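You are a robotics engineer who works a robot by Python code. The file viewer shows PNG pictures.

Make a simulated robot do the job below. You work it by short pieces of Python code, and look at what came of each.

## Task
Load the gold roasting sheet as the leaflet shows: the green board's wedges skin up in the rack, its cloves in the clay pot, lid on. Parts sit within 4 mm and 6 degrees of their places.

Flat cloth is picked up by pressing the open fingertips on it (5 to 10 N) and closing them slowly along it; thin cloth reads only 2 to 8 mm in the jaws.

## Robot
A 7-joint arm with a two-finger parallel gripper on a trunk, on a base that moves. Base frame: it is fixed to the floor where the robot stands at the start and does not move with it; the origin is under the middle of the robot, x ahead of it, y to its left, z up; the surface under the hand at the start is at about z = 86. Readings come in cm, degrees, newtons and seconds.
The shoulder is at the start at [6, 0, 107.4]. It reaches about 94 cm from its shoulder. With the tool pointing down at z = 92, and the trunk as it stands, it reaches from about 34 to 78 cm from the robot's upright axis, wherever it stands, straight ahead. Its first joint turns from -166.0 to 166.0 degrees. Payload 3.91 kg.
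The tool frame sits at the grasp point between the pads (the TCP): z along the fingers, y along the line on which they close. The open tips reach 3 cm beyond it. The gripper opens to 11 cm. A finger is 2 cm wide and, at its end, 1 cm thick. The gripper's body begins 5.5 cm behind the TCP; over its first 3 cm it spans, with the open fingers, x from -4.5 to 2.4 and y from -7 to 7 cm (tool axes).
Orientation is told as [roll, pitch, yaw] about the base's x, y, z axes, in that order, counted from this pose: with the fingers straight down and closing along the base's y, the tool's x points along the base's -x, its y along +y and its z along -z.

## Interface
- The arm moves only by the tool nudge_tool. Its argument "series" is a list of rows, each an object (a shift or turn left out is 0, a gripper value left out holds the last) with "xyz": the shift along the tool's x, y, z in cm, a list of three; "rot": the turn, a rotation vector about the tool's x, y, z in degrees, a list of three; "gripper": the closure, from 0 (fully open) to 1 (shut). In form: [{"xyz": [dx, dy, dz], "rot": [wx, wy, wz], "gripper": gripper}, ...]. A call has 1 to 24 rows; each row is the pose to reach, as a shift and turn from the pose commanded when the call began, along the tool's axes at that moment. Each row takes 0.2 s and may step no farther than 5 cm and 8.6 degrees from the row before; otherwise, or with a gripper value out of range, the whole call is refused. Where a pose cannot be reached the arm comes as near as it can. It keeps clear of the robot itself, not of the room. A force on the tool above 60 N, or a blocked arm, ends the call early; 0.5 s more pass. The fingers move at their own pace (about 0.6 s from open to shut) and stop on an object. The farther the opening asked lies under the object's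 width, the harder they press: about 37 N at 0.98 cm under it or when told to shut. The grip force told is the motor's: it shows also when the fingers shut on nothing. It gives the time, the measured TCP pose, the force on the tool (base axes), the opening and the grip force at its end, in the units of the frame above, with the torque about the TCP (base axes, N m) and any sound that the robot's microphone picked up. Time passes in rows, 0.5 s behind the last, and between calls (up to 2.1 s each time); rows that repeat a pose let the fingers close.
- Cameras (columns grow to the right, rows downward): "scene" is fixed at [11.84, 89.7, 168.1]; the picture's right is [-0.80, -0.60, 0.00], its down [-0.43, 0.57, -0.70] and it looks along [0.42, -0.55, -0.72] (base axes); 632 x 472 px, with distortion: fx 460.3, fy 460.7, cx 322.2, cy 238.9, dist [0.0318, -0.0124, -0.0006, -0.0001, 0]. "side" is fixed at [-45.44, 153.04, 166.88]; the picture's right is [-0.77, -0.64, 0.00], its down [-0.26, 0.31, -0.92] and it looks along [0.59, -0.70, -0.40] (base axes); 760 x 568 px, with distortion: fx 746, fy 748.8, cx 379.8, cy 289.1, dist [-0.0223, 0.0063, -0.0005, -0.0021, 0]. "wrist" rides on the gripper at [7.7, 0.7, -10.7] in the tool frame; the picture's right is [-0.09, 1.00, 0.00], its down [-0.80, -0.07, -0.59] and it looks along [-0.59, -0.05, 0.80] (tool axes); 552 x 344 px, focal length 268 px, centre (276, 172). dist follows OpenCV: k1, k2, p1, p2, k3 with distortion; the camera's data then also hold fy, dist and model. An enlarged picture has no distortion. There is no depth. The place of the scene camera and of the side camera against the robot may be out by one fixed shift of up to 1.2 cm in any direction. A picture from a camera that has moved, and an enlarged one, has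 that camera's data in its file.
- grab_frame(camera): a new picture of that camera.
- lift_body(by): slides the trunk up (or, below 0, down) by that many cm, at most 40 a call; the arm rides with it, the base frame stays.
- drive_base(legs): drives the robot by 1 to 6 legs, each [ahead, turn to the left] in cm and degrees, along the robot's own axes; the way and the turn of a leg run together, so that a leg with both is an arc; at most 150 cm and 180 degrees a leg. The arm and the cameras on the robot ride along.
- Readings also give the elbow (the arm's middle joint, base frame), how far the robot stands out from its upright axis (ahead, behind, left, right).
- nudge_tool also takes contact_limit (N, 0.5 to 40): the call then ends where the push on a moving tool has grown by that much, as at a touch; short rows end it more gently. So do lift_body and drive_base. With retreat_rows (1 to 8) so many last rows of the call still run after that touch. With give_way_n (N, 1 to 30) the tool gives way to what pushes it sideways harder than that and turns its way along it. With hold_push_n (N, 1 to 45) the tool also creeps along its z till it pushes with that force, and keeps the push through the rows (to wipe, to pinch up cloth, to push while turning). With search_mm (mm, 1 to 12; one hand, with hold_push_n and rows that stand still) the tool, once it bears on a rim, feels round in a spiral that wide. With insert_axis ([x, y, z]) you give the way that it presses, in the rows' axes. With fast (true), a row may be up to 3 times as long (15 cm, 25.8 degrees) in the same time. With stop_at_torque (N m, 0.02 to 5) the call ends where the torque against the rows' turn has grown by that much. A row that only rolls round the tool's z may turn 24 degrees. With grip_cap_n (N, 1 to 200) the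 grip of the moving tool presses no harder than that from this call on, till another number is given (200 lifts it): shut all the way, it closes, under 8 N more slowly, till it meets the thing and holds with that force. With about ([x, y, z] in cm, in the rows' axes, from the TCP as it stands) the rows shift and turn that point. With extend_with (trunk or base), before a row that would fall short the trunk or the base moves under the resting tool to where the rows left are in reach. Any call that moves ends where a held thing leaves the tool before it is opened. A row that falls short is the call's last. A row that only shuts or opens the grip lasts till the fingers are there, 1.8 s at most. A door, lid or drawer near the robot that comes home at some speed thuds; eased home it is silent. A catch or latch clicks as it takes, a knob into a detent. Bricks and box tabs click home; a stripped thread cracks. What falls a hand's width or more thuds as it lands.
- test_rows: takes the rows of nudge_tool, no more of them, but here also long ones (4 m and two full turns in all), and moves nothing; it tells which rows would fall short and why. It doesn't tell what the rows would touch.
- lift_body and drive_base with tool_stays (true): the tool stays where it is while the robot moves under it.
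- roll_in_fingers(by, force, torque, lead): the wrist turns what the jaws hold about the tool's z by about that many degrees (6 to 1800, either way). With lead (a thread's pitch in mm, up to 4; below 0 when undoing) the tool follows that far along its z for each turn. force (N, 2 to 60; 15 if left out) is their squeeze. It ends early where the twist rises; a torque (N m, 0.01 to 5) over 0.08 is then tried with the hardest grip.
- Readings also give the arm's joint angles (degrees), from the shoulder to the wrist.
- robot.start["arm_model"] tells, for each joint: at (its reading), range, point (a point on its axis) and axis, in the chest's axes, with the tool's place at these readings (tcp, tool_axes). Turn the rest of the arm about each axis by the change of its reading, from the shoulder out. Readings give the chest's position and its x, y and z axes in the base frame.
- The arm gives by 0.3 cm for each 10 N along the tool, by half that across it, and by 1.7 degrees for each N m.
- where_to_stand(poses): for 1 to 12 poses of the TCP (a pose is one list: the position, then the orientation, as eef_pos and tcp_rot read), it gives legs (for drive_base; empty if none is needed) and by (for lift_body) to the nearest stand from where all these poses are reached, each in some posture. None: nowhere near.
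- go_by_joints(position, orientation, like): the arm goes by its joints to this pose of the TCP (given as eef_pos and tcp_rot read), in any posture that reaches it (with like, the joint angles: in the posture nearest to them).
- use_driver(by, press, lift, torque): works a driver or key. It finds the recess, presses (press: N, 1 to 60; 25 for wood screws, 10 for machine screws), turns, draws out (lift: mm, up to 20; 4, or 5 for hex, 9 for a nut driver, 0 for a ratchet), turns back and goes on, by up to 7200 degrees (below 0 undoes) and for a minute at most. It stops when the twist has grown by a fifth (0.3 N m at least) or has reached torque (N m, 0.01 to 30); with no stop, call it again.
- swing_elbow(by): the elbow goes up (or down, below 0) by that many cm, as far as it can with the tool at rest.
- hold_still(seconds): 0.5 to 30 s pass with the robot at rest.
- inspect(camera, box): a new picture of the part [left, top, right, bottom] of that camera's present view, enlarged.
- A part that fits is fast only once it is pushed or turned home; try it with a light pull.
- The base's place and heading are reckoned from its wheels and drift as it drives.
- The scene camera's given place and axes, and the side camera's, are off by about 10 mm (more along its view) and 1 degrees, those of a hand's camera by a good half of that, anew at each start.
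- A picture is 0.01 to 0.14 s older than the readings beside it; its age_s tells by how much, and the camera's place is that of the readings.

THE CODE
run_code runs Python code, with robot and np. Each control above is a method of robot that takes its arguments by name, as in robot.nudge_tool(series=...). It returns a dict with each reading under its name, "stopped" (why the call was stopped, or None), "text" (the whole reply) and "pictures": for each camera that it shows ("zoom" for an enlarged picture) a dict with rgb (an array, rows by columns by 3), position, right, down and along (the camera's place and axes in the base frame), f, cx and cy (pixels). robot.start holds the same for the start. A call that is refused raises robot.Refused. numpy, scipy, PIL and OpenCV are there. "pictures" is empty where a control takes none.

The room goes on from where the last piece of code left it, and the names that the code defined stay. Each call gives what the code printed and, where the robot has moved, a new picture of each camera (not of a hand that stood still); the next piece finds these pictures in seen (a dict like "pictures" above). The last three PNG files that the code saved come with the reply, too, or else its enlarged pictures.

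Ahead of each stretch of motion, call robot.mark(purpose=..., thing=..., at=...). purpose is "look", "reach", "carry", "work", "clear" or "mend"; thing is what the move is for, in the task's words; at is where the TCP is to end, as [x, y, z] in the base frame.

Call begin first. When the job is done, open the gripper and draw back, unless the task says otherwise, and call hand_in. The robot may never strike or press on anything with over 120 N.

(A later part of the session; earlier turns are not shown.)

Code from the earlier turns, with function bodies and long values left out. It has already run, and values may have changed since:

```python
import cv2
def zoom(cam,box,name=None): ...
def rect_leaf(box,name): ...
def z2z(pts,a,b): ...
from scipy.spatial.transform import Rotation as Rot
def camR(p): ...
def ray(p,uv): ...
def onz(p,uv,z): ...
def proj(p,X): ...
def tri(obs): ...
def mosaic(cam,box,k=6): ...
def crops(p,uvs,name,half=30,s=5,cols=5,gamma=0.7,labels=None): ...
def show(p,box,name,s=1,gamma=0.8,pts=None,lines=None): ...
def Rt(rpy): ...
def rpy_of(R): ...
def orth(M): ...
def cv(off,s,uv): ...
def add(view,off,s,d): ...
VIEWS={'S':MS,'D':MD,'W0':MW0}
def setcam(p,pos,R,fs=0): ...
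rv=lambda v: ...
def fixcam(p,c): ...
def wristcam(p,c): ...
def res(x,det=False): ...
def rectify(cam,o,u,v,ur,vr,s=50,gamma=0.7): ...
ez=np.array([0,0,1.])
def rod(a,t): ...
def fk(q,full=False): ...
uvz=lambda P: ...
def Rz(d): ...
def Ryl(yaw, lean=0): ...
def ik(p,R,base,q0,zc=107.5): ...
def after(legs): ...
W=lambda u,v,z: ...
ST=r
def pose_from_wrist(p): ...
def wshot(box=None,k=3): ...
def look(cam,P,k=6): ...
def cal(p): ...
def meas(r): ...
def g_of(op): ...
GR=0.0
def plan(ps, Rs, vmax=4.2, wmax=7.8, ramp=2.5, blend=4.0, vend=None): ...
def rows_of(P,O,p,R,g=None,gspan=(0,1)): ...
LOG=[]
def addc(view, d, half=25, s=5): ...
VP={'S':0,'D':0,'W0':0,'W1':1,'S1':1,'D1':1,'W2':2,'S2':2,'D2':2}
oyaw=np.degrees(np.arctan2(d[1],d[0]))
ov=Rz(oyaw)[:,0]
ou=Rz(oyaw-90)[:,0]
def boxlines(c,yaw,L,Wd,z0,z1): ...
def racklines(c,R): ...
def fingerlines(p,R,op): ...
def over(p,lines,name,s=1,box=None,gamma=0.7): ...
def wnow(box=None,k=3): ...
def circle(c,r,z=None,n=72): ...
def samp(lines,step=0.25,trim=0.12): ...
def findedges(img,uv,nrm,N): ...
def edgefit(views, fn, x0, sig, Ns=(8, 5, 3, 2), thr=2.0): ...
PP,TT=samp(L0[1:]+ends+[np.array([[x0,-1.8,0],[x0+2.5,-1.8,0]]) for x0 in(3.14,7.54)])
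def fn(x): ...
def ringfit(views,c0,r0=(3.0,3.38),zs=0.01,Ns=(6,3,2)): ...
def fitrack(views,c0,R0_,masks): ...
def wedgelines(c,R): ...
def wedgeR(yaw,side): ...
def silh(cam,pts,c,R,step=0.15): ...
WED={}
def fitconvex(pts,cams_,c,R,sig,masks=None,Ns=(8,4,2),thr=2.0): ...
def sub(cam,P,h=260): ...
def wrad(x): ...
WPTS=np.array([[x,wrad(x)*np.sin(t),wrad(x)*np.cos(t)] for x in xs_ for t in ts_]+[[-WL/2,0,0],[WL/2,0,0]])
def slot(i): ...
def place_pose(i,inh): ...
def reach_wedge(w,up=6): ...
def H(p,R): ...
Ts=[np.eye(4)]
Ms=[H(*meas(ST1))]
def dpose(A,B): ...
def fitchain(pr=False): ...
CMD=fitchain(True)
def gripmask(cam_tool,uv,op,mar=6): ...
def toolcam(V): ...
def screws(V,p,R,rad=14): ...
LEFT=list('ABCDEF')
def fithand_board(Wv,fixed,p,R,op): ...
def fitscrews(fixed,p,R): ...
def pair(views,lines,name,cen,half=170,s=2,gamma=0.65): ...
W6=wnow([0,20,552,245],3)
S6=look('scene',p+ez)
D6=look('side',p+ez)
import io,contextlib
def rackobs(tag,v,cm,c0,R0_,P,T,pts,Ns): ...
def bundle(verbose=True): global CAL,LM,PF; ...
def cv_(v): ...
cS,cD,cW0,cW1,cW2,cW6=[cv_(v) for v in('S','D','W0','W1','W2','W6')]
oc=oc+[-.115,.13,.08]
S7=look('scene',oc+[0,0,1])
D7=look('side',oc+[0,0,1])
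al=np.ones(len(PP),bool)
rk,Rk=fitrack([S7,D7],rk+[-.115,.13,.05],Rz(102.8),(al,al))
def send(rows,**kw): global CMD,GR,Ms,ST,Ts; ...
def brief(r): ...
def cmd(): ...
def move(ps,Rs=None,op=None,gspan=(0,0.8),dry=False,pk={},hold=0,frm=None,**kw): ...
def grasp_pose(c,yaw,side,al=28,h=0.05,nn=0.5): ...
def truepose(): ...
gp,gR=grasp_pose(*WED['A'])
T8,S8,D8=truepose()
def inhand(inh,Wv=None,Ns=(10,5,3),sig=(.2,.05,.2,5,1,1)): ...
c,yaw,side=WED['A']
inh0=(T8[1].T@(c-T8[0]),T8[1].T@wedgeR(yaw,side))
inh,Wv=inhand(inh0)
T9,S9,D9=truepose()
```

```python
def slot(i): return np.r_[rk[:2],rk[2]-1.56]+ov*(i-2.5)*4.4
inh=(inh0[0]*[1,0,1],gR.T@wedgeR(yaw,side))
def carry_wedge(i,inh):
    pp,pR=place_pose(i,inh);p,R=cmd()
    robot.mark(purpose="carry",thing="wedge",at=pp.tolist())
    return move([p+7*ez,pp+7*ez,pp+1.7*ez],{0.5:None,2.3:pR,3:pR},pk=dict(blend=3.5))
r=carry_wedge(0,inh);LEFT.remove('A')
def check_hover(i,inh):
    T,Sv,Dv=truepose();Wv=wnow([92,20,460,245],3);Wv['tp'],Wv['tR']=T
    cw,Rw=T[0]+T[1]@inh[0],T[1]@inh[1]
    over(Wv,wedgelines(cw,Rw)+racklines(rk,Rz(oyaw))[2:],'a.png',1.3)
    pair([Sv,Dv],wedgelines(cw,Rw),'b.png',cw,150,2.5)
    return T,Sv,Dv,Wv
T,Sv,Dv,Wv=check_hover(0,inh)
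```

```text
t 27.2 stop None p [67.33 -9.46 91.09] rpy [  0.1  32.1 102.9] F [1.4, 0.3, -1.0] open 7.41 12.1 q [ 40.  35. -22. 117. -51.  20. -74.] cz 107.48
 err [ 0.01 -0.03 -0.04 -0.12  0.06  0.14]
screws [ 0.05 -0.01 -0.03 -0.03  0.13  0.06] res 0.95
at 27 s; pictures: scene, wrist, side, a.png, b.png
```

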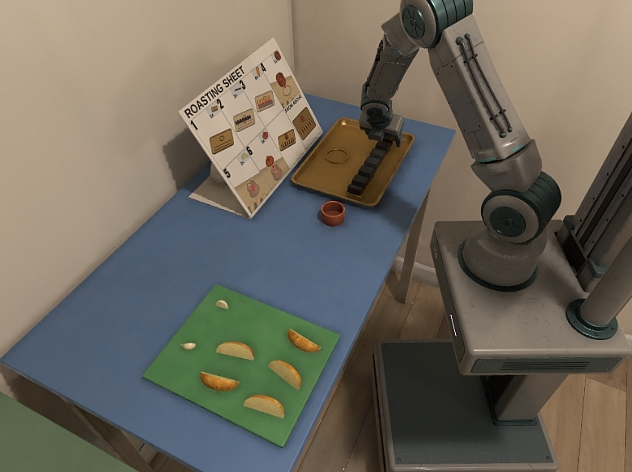

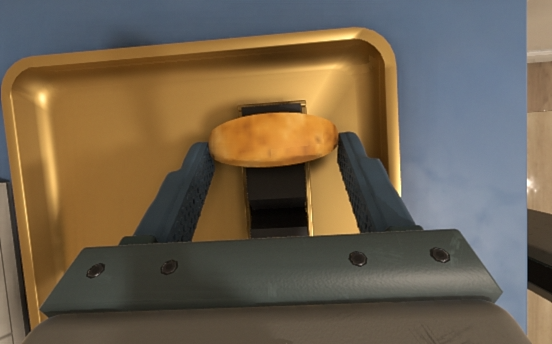

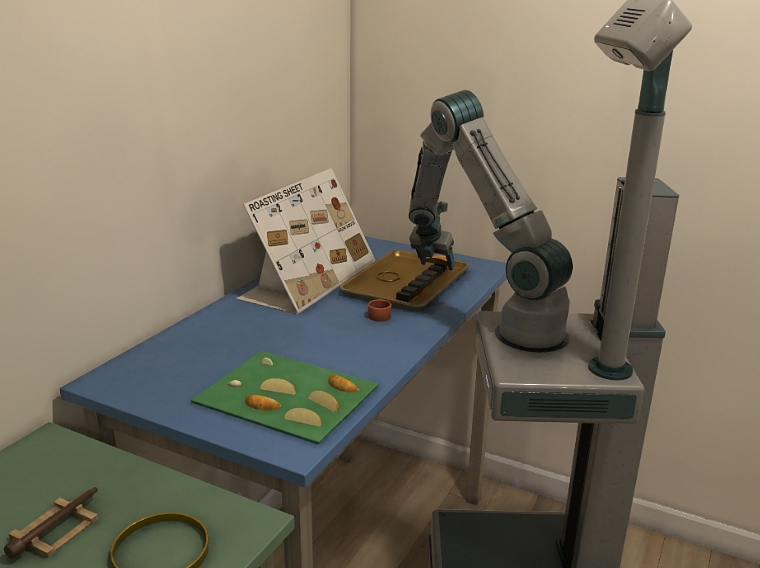

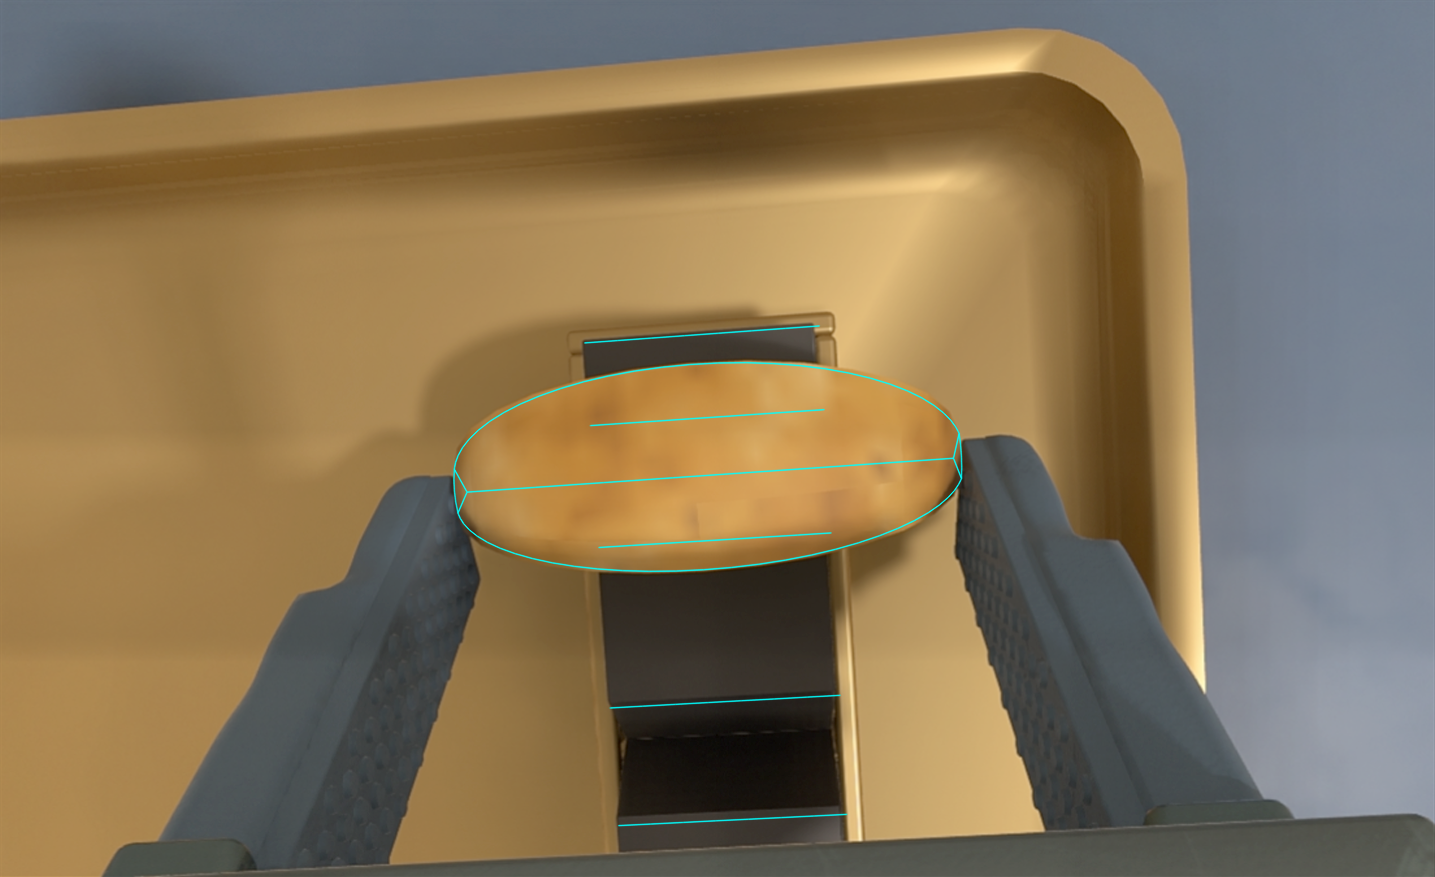

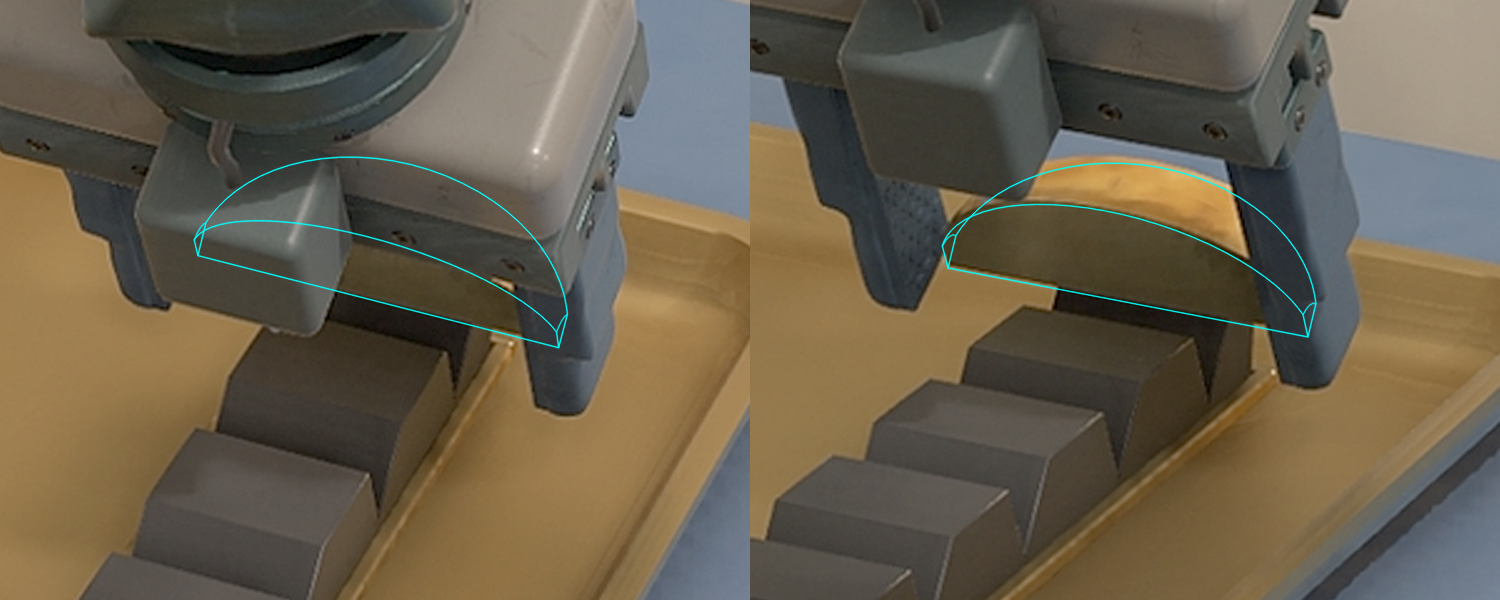

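```python
def set_wedge(i,inh,T,gap=None):
    pp,pR=place_pose(i,inh)
    low=min((pp+pR@[x,0,3])[2] for x in(-1,1))-(rk[2]-2.0)
    if gap is None: gap=max(0.08,0.12-low)
    print('finger over floor',low,'gap',gap)
    return move([pp+0.9*ez,pp+gap*ez],{1:pR,2:pR},frm=T,pk=dict(vmax=0.5,ramp=1.5,blend=0.4),contact_limit=5)
r=set_wedge(0,inh,T)
def release(op,thing):
    robot.mark(purpose="clear",thing=thing,at=cmd()[0].tolist())
    return send([{'gripper':g_of(op)}])
def grasp_pose(c,yaw,side,al=28,h=0.11,nn=0.58):
    R=Ryl(yaw+90,al*side);n=Rz(yaw)@[0,-side,0];a=np.radians(al)
    wv=np.cos(a)*n-np.sin(a)*ez
    return c+nn*n+h*ez-wv-3*R[:,2],R
if abs(meas(r)[0][2]-place_pose(0,inh)[0][2])<0.45:
    r=release(8.6,'wedge')
    Wv=wnow([92,20,460,245],3);over(Wv,wedgelines(slot(0),Rz(oyaw-90))+racklines(rk,Rz(oyaw))[2:],'a.png',1.0)
```

```text
finger over floor -0.08801323424054885 gap 0.20801323424054885
t 28.7 stop None p [67.31 -9.3  89.74] rpy [ -0.4  31.8 102.2] F [-0.1, -0.4, 0.4] open 7.41 12.4 q [ 39.  37. -23. 117. -51.  18. -71.] cz 107.48
 err [-0.01  0.13  0.1   0.27 -0.29 -0.29]
t 29.2 stop None p [67.32 -9.32 89.73] rpy [ -0.4  31.8 102.2] F [0.17, -0.29, -0.2] open 8.63 0.0 q [ 39.  37. -23. 117. -51.  18. -71.] cz 107.48
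at 29 s; pictures: scene, wrist, side, a.png
```

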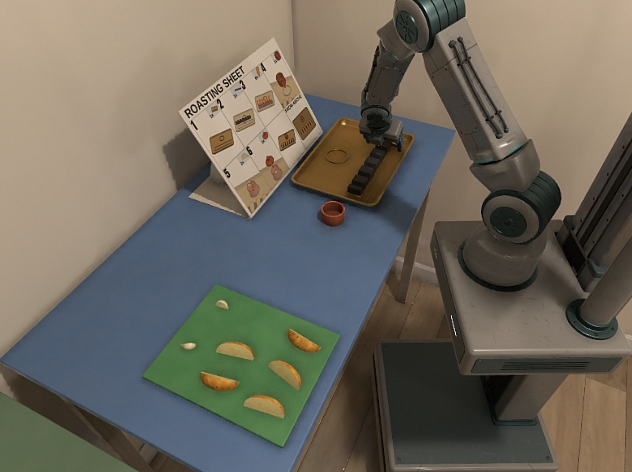

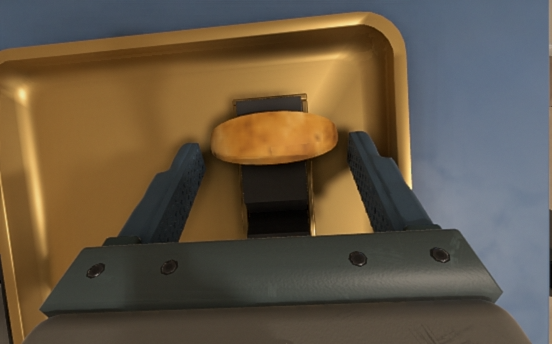

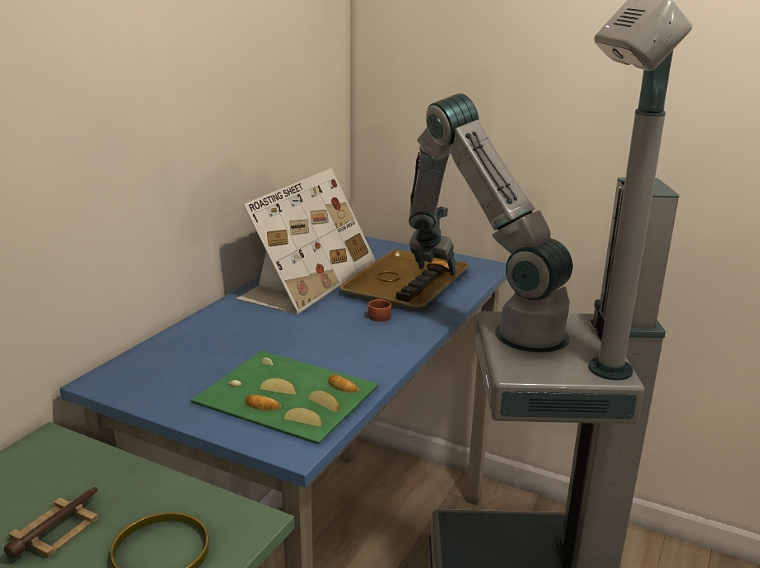

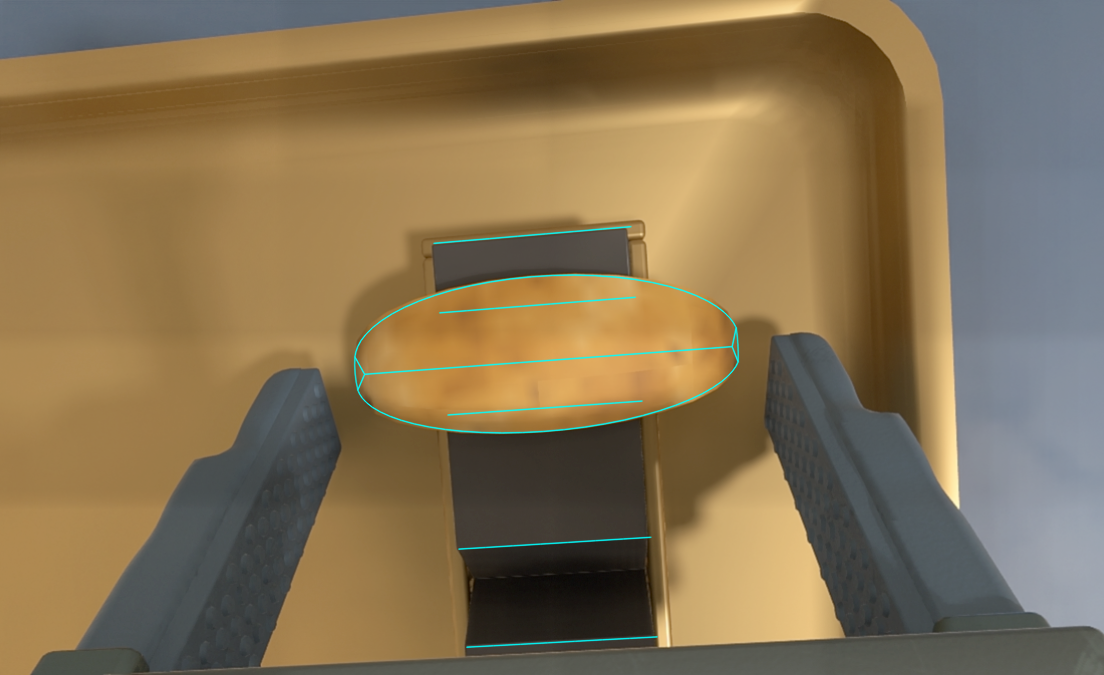

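```python
def reach_wedge(w,up=7):
    gp,gR=grasp_pose(*WED[w]);p,R=cmd()
    robot.mark(purpose="reach",thing="wedge",at=gp.tolist())
    return move([p+up*ez,gp+6.5*ez,gp+1.2*ez],{0.7:None,2.3:gR,3:gR},pk=dict(blend=3.5))
def pick_wedge(w):
    c,yaw,side=WED[w];gp,gR=grasp_pose(c,yaw,side)
    T,Sv,Dv=truepose();e=dpose(H(*T),H(gp+1.2*ez,gR));print('hover err',e)
    assert np.abs(e[:3]).max()<0.45
    r=move([gp+0.6*ez,gp],{1:gR,2:gR},frm=T,pk=dict(vmax=0.5,ramp=1.5,blend=0.4),contact_limit=5)
    T,Sv,Dv=truepose();e=dpose(H(*T),H(gp,gR));print('grasp err',e)
    assert np.abs(e[:2]).max()<0.25 and e[2]<0.12
    r=send([{'gripper':1.0}],grip_cap_n=15)
    assert 7.1<r['opening']<7.6
    inh=((T[1].T@(c-T[0]))*[1,0,1],gR.T@wedgeR(yaw,side))
    Wv=wnow([184,75,368,190],3);over(dict(Wv,tp=np.zeros(3),tR=np.eye(3)),wedgelines(*inh),'c.png',1.3)
    return inh
r=reach_wedge('D');inh=pick_wedge('D')
```

```text
t 34.3 stop None p [42.64 61.45 91.01] rpy [  0.  -28.   88.9] F [0.1, -0.7, 0.0] open 8.63 0.0 q [ -1.  32.  25. 124.  12.   2. -42.] cz 107.48
 err [-0.14 -0.01 -0.12  0.    0.    0.2 ]
screws [ 0.1  -0.13 -0.04  0.    0.03 -0.03] res 0.24
hover err [-0.04 -0.14 -0.16  0.    0.03  0.17]
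t 35.4 stop None p [42.83 61.63 90.15] rpy [ -0.1 -28.   88.9] F [-0.4, -0.7, 1.2] open 8.63 0.2 q [ -1.  34.  25. 123.  12.   1. -42.] cz 107.48
 err [ 0.05  0.17  0.22 -0.   -0.09  0.15]
screws [-0.02 -0.07 -0.09  0.    0.05 -0.03] res 0.4
grasp err [ 0.03  0.1   0.12  0.   -0.03  0.12]
Traceback (most recent call last):
  File "code36", line 18, in <module>
    r=reach_wedge('D');inh=pick_wedge('D')
                           ~~~~~~~~~~^^^^^
  File "code36", line 12, in pick_wedge
    assert np.abs(e[:2]).max()<0.25 and e[2]<0.12
           ^^^^^^^^^^^^^^^^^^^^^^^^^^^^^^^^^^^^^^
AssertionError
at 35 s; pictures: scene, wrist, side, 257_zoom.png, 259_zoom.png, 260_zoom.png
```

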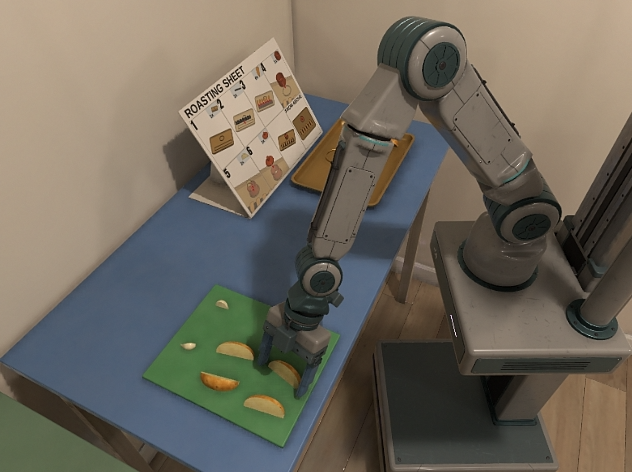

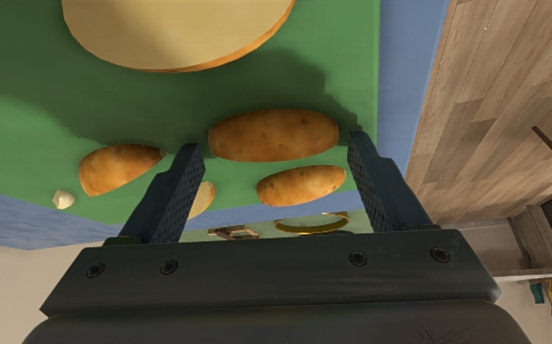

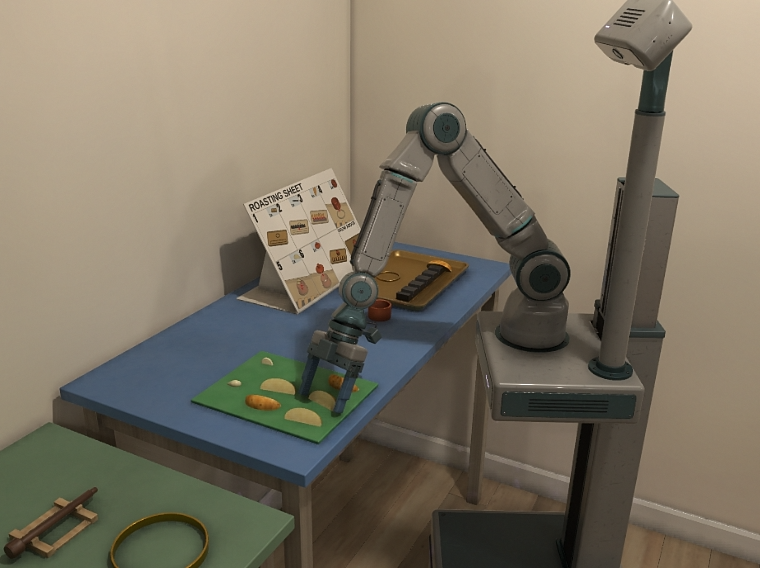

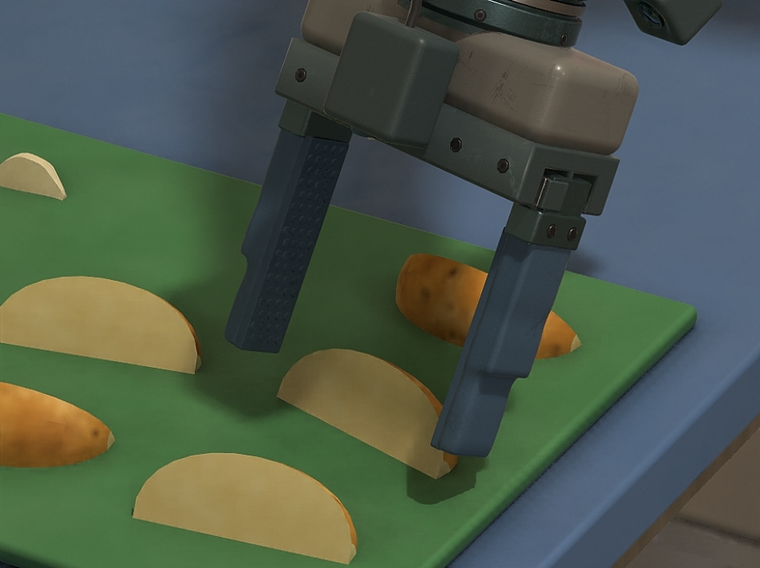

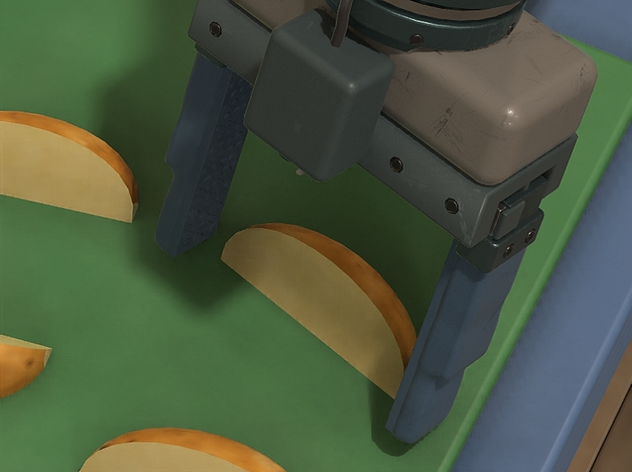

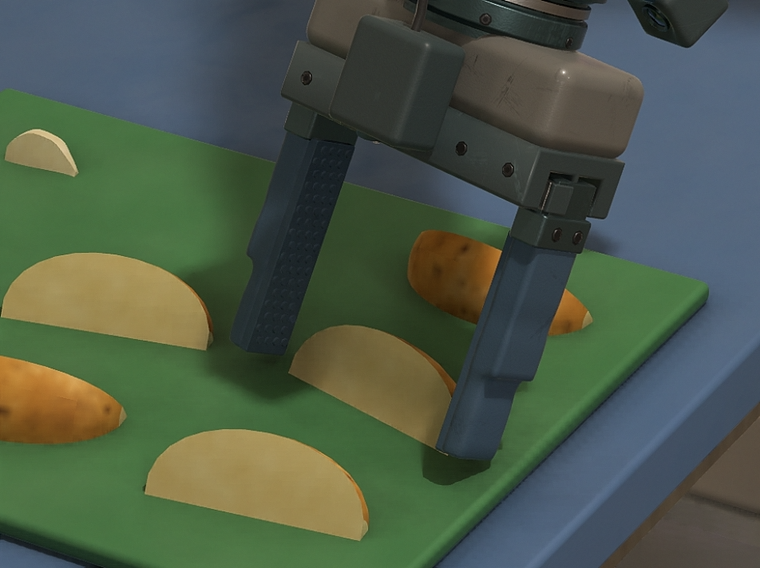

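```python
def grip_wedge(w):
    c,yaw,side=WED[w];gp,gR=grasp_pose(c,yaw,side)
    T,Sv,Dv=truepose();e=dpose(H(*T),H(gp,gR));print('grasp err',e,'true-cmd',dpose(H(*T),CMD))
    assert np.abs(e[:3]).max()<0.45
    d=-e[:3]*(np.abs(e[:3])>[0.15,0.12,0.07]);d[2]=min(d[2],0)
    rows=[{'xyz':(T[1].T@d).tolist()},{'xyz':(T[1].T@d).tolist(),'gripper':1.0}] if d.any() else [{'gripper':1.0}]
    r=send(rows,grip_cap_n=15)
    assert 7.1<r['opening']<7.6
    T,Sv,Dv=truepose();print('held err',dpose(H(*T),H(gp,gR)),'true-cmd',dpose(H(*T),CMD))
    inh=((T[1].T@(c-T[0]))*[1,0,1],gR.T@wedgeR(yaw,side))
    Wv=wnow([184,75,368,190],3);over(dict(Wv,tp=np.zeros(3),tR=np.eye(3)),wedgelines(*inh),'c.png',1.3)
    LEFT.remove(w)
    return inh
inh=grip_wedge('D')
r=carry_wedge(1,inh)
def check_hover(i,inh):
    T,Sv,Dv=truepose();Wv=wnow([184,70,368,245],3);Wv['tp'],Wv['tR']=T
    cw,Rw=T[0]+T[1]@inh[0],T[1]@inh[1];print('true-cmd',dpose(H(*T),CMD),'wedge-slot',(cw-slot(i))@ou,(cw-slot(i))@ov,(cw-slot(i))[2])
    over(Wv,wedgelines(cw,Rw)+racklines(rk,Rz(oyaw))[2:],'a.png',1.3)
    pair([Sv,Dv],wedgelines(cw,Rw),'b.png',cw,150,2)
    return T
T=check_hover(1,inh)
```

```text
screws [-0.02 -0.07 -0.09  0.    0.05 -0.03] res 0.4
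grasp err [ 0.03  0.1   0.12  0.   -0.03  0.12] true-cmd [ 0.02 -0.04 -0.03  0.01  0.01  0.26]
t 36.5 stop None p [42.77 61.65 89.87] rpy [ -0.1 -28.   88.5] F [0.3, 0.0, 0.3] open 7.42 13.2 q [ -2.  34.  25. 123.  12.   1. -42.] cz 107.48
screws [ 0.01 -0.1   0.01  0.01  0.12  0.05] res 0.39
held err [-0.    0.08 -0.05  0.    0.03 -0.19] true-cmd [-0.01 -0.06 -0.07  0.02  0.08 -0.05]
t 41.4 stop None p [66.27 -5.08 91.27] rpy [  0.2  32.1 102.9] F [-0.3, 0.0, -0.6] open 7.41 12.8 q [ 32.  34. -24. 121. -51.  20. -68.] cz 107.52
 err [-0.07  0.01  0.21 -0.14  0.14  0.09]
screws [-0.03 -0.07 -0.07 -0.02  0.11  0.07] res 0.74
true-cmd [-0.1  -0.07  0.13 -0.15  0.24  0.17] wedge-slot -0.12135164930913181 -0.049517513562259016 1.8462815656323386
at 41 s; pictures: scene, wrist, side, c.png, a.png, b.png
```

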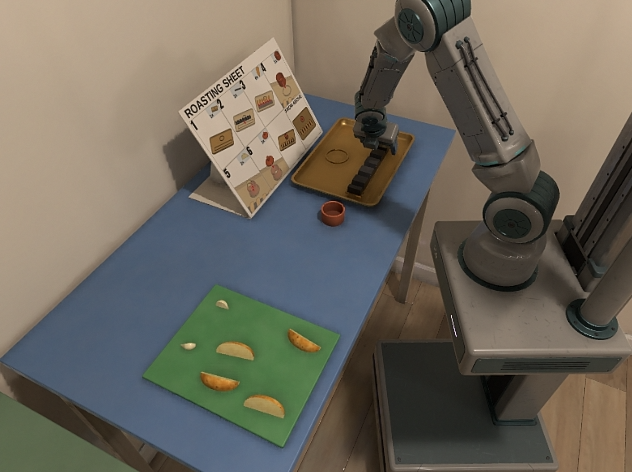

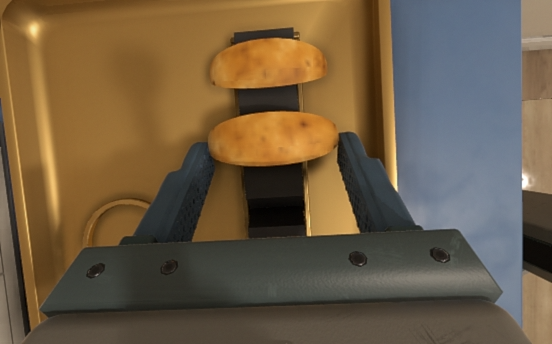

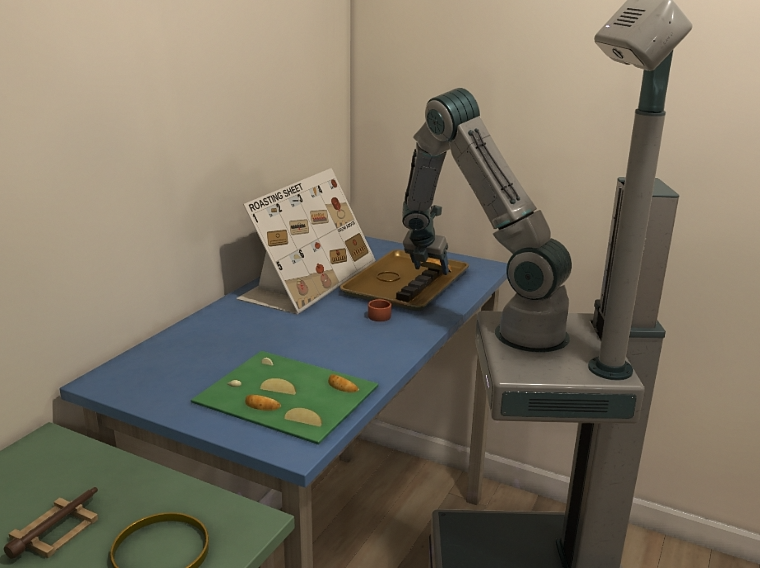

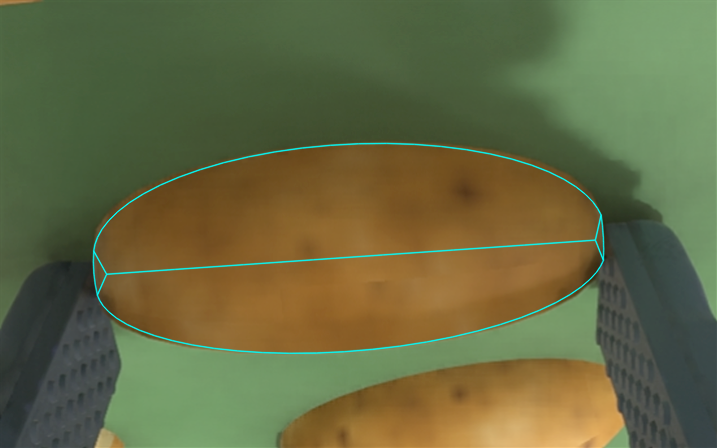

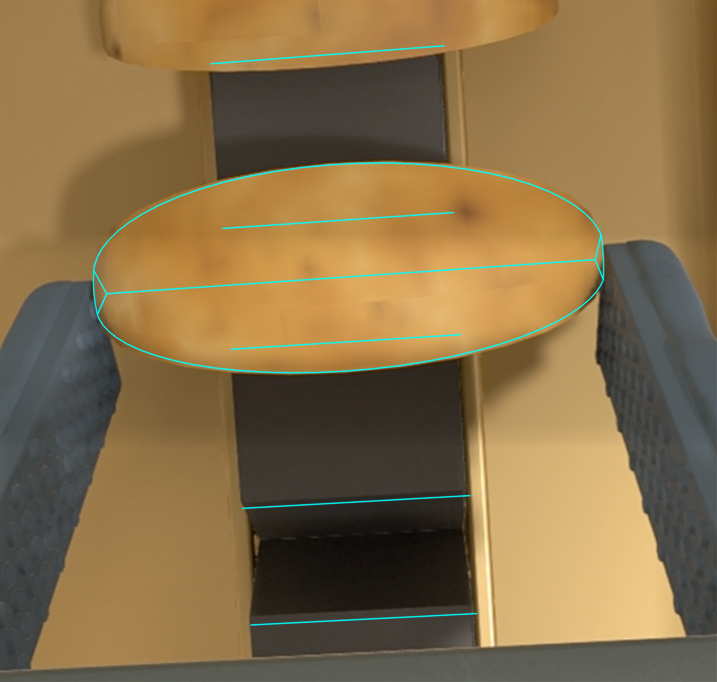

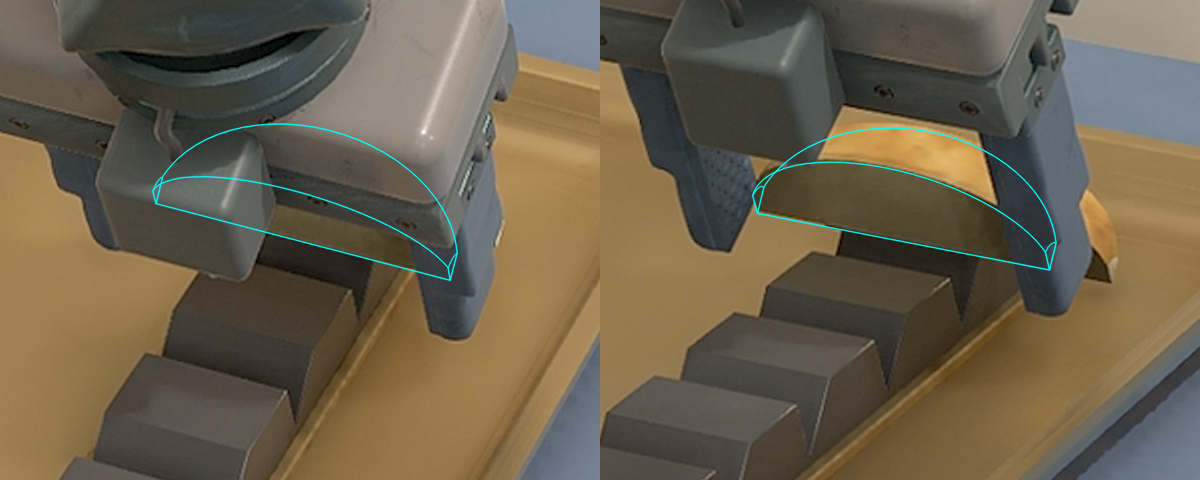

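```python
def mix(T,k=0.35):
    p,R=cmd();return p+k*(T[0]-p),orth((1-k)*R+k*T[1])
def finish_wedge(i,inh,T):
    r=set_wedge(i,inh,mix(T))
    assert abs(meas(r)[0][2]-place_pose(i,inh)[0][2])<0.45
    r=release(8.6,'wedge')
    Wv=wnow([184,70,368,185],3);over(Wv,wedgelines(slot(i),Rz(oyaw-90))+racklines(rk,Rz(oyaw))[2:],'a.png',1.3)
def pick_wedge(w):
    gp,gR=grasp_pose(*WED[w])
    T,Sv,Dv=truepose();e=dpose(H(*T),H(gp+1.2*ez,gR));print('hover err',e)
    assert np.abs(e[:3]).max()<0.45
    r=move([gp+0.6*ez,gp],{1:gR,2:gR},frm=mix(T),pk=dict(vmax=0.5,ramp=1.5,blend=0.4),contact_limit=5)
    return grip_wedge(w)
finish_wedge(1,inh,T)
r=reach_wedge('C');inh=pick_wedge('C')
```

```text
finger over floor -0.16159411635354104 gap 0.28159411635354104
t 42.8 stop None p [66.51 -5.13 89.66] rpy [  0.2  32.1 103. ] F [-0.1, 0.0, 0.0] open 7.41 13.2 q [ 31.  36. -26. 121. -52.  18. -66.] cz 107.52
 err [ 0.17 -0.04  0.02 -0.14  0.14  0.19]
t 43.4 stop None p [66.46 -5.2  89.63] rpy [  0.2  32.1 103. ] F [-0.19, -0.1, -0.02] open 8.61 0.2 q [ 31.  36. -26. 121. -52.  18. -66.] cz 107.52
t 48.4 stop None p [53.47 63.8  91.22] rpy [  0.2 -28.2 114. ] F [-0.8, -0.6, -0.2] open 8.61 0.0 q [ 12.  44.  30. 100.  11.  28. -77.] cz 107.52
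 err [-0.06 -0.05  0.1   0.11  0.24 -0.22]
screws [ 0.09 -0.07 -0.12  0.02 -0.03  0.03] res 0.37
hover err [ 0.04 -0.12 -0.02  0.13  0.21 -0.18]
t 49.5 stop None p [53.51 63.86 89.97] rpy [  0.2 -28.2 114. ] F [-0.3, 1.3, -0.3] open 8.61 0.1 q [ 12.  46.  30. 100.  11.  27. -77.] cz 107.52
 err [-0.02  0.01  0.05  0.11  0.24 -0.22]
screws [ 0.05 -0.09 -0.1   0.03 -0.06  0.02] res 0.56
grasp err [ 0.03 -0.09 -0.05  0.14  0.18 -0.2 ] true-cmd [ 0.04 -0.12 -0.07  0.18  0.24 -0.26]
t 50.5 stop None p [53.48 63.82 89.96] rpy [  0.  -27.9 114. ] F [-0.05, -0.46, 0.53] open 7.44 12.4 q [ 12.  46.  30. 100.  11.  27. -77.] cz 107.52
screws [ 0.02 -0.09 -0.08 -0.02  0.04  0.07] res 0.42
held err [-0.02 -0.12 -0.05 -0.11  0.   -0.24] true-cmd [-0.01 -0.16 -0.07 -0.07  0.06 -0.3 ]
at 51 s; pictures: scene, wrist, side, a.png, c.png
```

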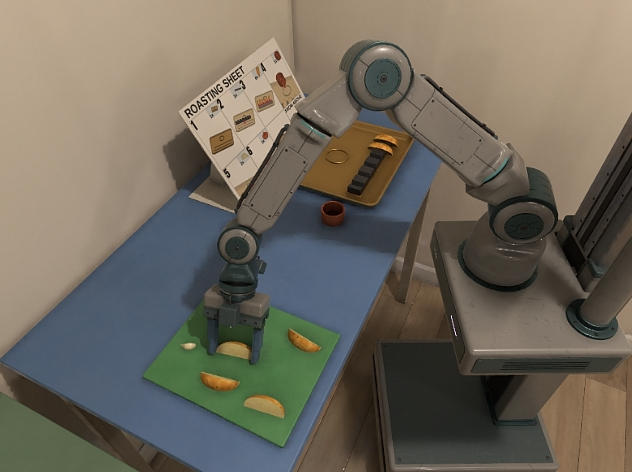

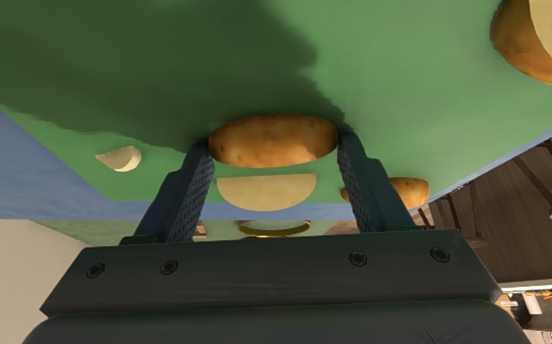

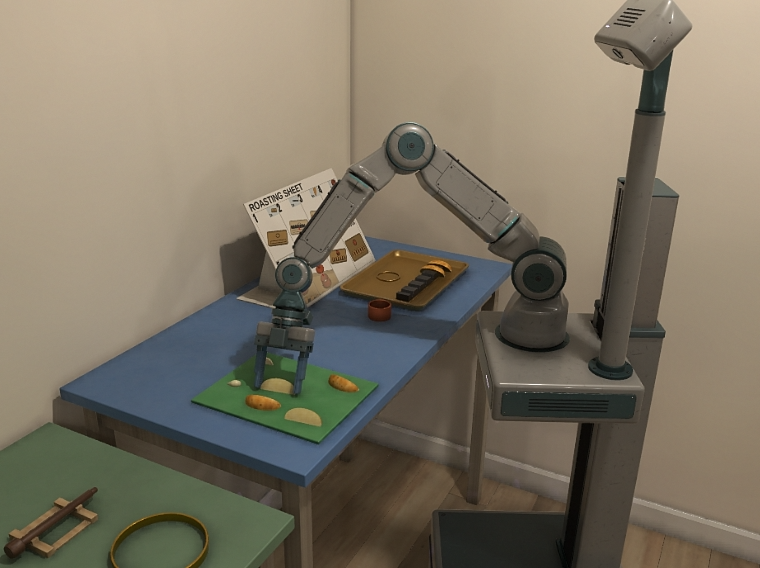

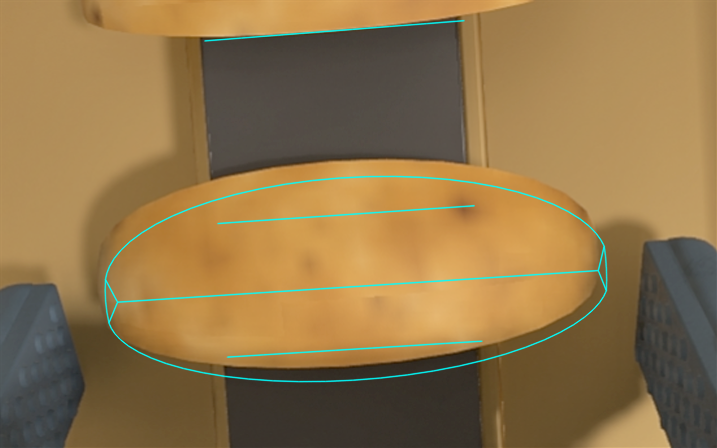

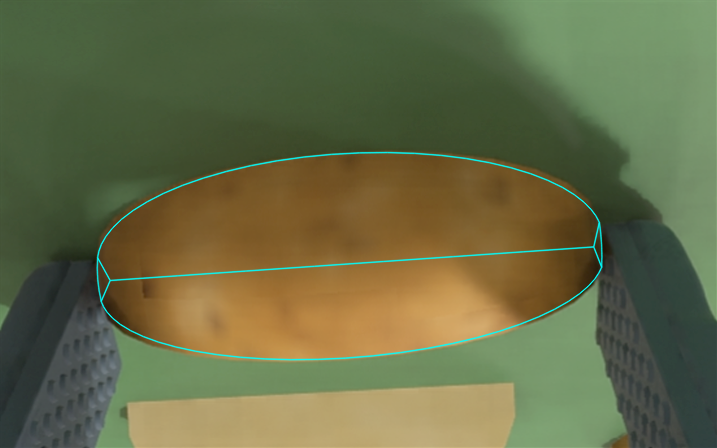

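```python
def measure_placed(n,name='b.png'):
    cen=np.mean([slot(i) for i in range(n)],0)+ez
    Vs=[look('scene',cen),look('side',cen)];cs=[cal(V) for V in Vs];out=[]
    xs=np.linspace(-3.3,3.3,30);arc=np.c_[xs,wrad(xs)*.5,wrad(xs)*.866]
    for i in range(n):
        c,R=slot(i),Rz(oyaw-90)
        for it in range(2):
            ss=[]
            for cm in cs:
                P,T=silh(cm,WPTS,c,R,0.12);P2,T2=samp([arc]);P=np.vstack([P,P2]);T=np.vstack([T,T2]);uv=proj(cm,P@R.T+c);ok=np.ones(len(P),bool)
                x0=(i-2.5)*4.4
                occ=[np.array([[x,y,z] for x,z in((x0,-1.56),(x0+.94,0),(min(x0+3.46,13.2),0),(min(x0+4.4,13.2),-2),(x0,-2)) for y in(-1.8,1.8)])@Rz(oyaw).T+rk]
                if i+1<n: occ.append(WPTS@Rz(oyaw-90).T+slot(i+1))
                for o in occ:
                    hh=cv2.convexHull(proj(cm,o).astype('f4'));ok&=np.array([cv2.pointPolygonTest(hh,(float(u),float(v)),True)<-3 for u,v in uv])
                ss.append((P[ok],T[ok]))
            def fn(x):
                R_=rv(x[3:])@R;return [(cm,P@R_.T+c+x[:3],T@R_.T) for cm,(P,T) in zip(cs,ss)]
            with contextlib.redirect_stdout(io.StringIO()): x=edgefit(cs,fn,np.zeros(6),np.array([.1,.1,.1,3,3,3]),Ns=(6,3,2) if it==0 else (2,2))
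            c=c+x[:3];R=rv(x[3:])@R
        print(i,'d(u,v,z)',Rz(oyaw-90).T@(c-slot(i)),'roll,pitch,yaw',np.degrees(Rot.from_matrix(Rz(oyaw-90).T@R).as_rotvec()));out.append((c,R))
    pair(Vs,[l for i in range(n) for l in wedgelines(slot(i),Rz(oyaw-90))[::2]],name,cen,110+20*n,750/(220+40*n))
    return out
o=measure_placed(2)
```

```text
0 d(u,v,z) [-0.03  0.    0.04] roll,pitch,yaw [-1.16 -0.95  1.32]
1 d(u,v,z) [ 0.06 -0.03  0.02] roll,pitch,yaw [-1.19 -0.77  1.08]
at 51 s; pictures: b.png
```

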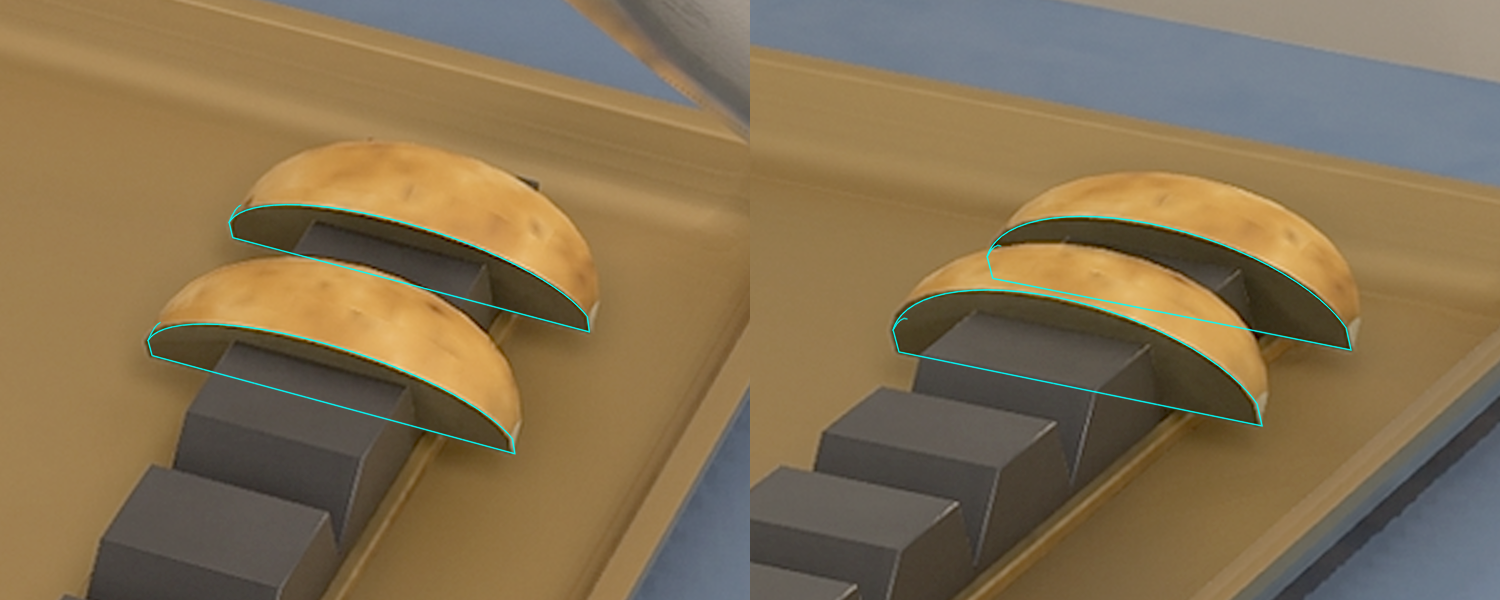

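```python
def place_wedge(i,inh):
    r=carry_wedge(i,inh)
    assert r['stopped'] is None and 7.1<r['opening']<7.6
    T=check_hover(i,inh)
    ih,_=inhand(inh)
    top=(ih[0]+ih[1]@[0,0,2])-(inh[0]+inh[1]@[0,0,2]);v=np.array([-.55,0,.83]);top-=v*(top@v);print('in-hand shift',top)
    assert np.linalg.norm(top)<0.25
    finish_wedge(i,inh,T)
place_wedge(2,inh)
r=reach_wedge('F');inh=pick_wedge('F')
```

```text
t 55.2 stop None p [65.3  -0.86 91.14] rpy [  0.2  32.1 102.9] F [0.0, 0.4, -0.3] open 7.44 12.9 q [ 27.  32. -23. 124. -53.  22. -61.] cz 107.51
 err [-0.1   0.02 -0.09 -0.14  0.14  0.09]
screws [ 0.5  -0.12 -0.31  0.03 -0.15 -0.02] res 5.4
true-cmd [ 0.41 -0.1  -0.39 -0.1  -0.01  0.07] wedge-slot 0.37031219199645804 -0.19106832260713008 1.306331065155888
 d [ 0.16  0.01 -0.33] [ 0.74 -0.81  0.08] n [63] med 0.56
in-hand shift [-0.02  0.03 -0.02]
finger over floor 0.005224537855070821 gap 0.11477546214492917
t 56.7 stop None p [65.27 -0.9  89.74] rpy [  0.2  32.1 102.9] F [-0.2, -0.6, 0.3] open 7.44 12.6 q [ 26.  34. -25. 125. -54.  20. -59.] cz 107.51
 err [-0.13 -0.02  0.1  -0.14  0.14  0.09]
t 57.3 stop None p [65.29 -0.9  89.71] rpy [  0.2  32.1 102.9] F [0.18, 0.06, -0.09] open 8.62 0.0 q [ 26.  34. -25. 125. -54.  20. -59.] cz 107.51
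t 62.4 stop None p [41.65 68.25 91.11] rpy [ -0.1 -28.  110.9] F [0.4, -0.5, -0.6] open 8.62 0.1 q [ -2.  40.  29. 108.  10.  17. -60.] cz 107.51
 err [-0.04 -0.11 -0.01  0.03 -0.08  0.01]
screws [ 0.11 -0.   -0.07 -0.01  0.03  0.11] res 0.71
hover err [ 0.08 -0.11 -0.08  0.02 -0.05  0.11]
t 63.6 stop None p [41.69 68.42 89.75] rpy [ -0.  -28.1 111. ] F [-0.6, 0.1, 1.5] open 8.62 0.5 q [ -2.  42.  29. 108.  10.  16. -60.] cz 107.52
 err [ 0.    0.06 -0.17  0.09  0.04  0.15]
screws [ 0.02 -0.1   0.1   0.01 -0.02 -0.02] res 0.55
grasp err [ 0.02 -0.05 -0.07  0.1   0.02  0.14] true-cmd [ 0.05 -0.08 -0.09  0.11  0.    0.17]
t 64.6 stop None p [41.72 68.42 89.75] rpy [ -0.  -28.1 111. ] F [0.13, 0.23, 0.75] open 7.39 13.0 q [ -2.  42.  29. 108.  10.  16. -60.] cz 107.51
screws [ 0.01 -0.1   0.1   0.   -0.   -0.04] res 0.68
held err [ 0.04 -0.05 -0.07  0.1   0.03  0.12] true-cmd [ 0.07 -0.08 -0.09  0.11  0.02  0.15]
at 65 s; pictures: scene, wrist, side, b.png, a.png, c.png
```

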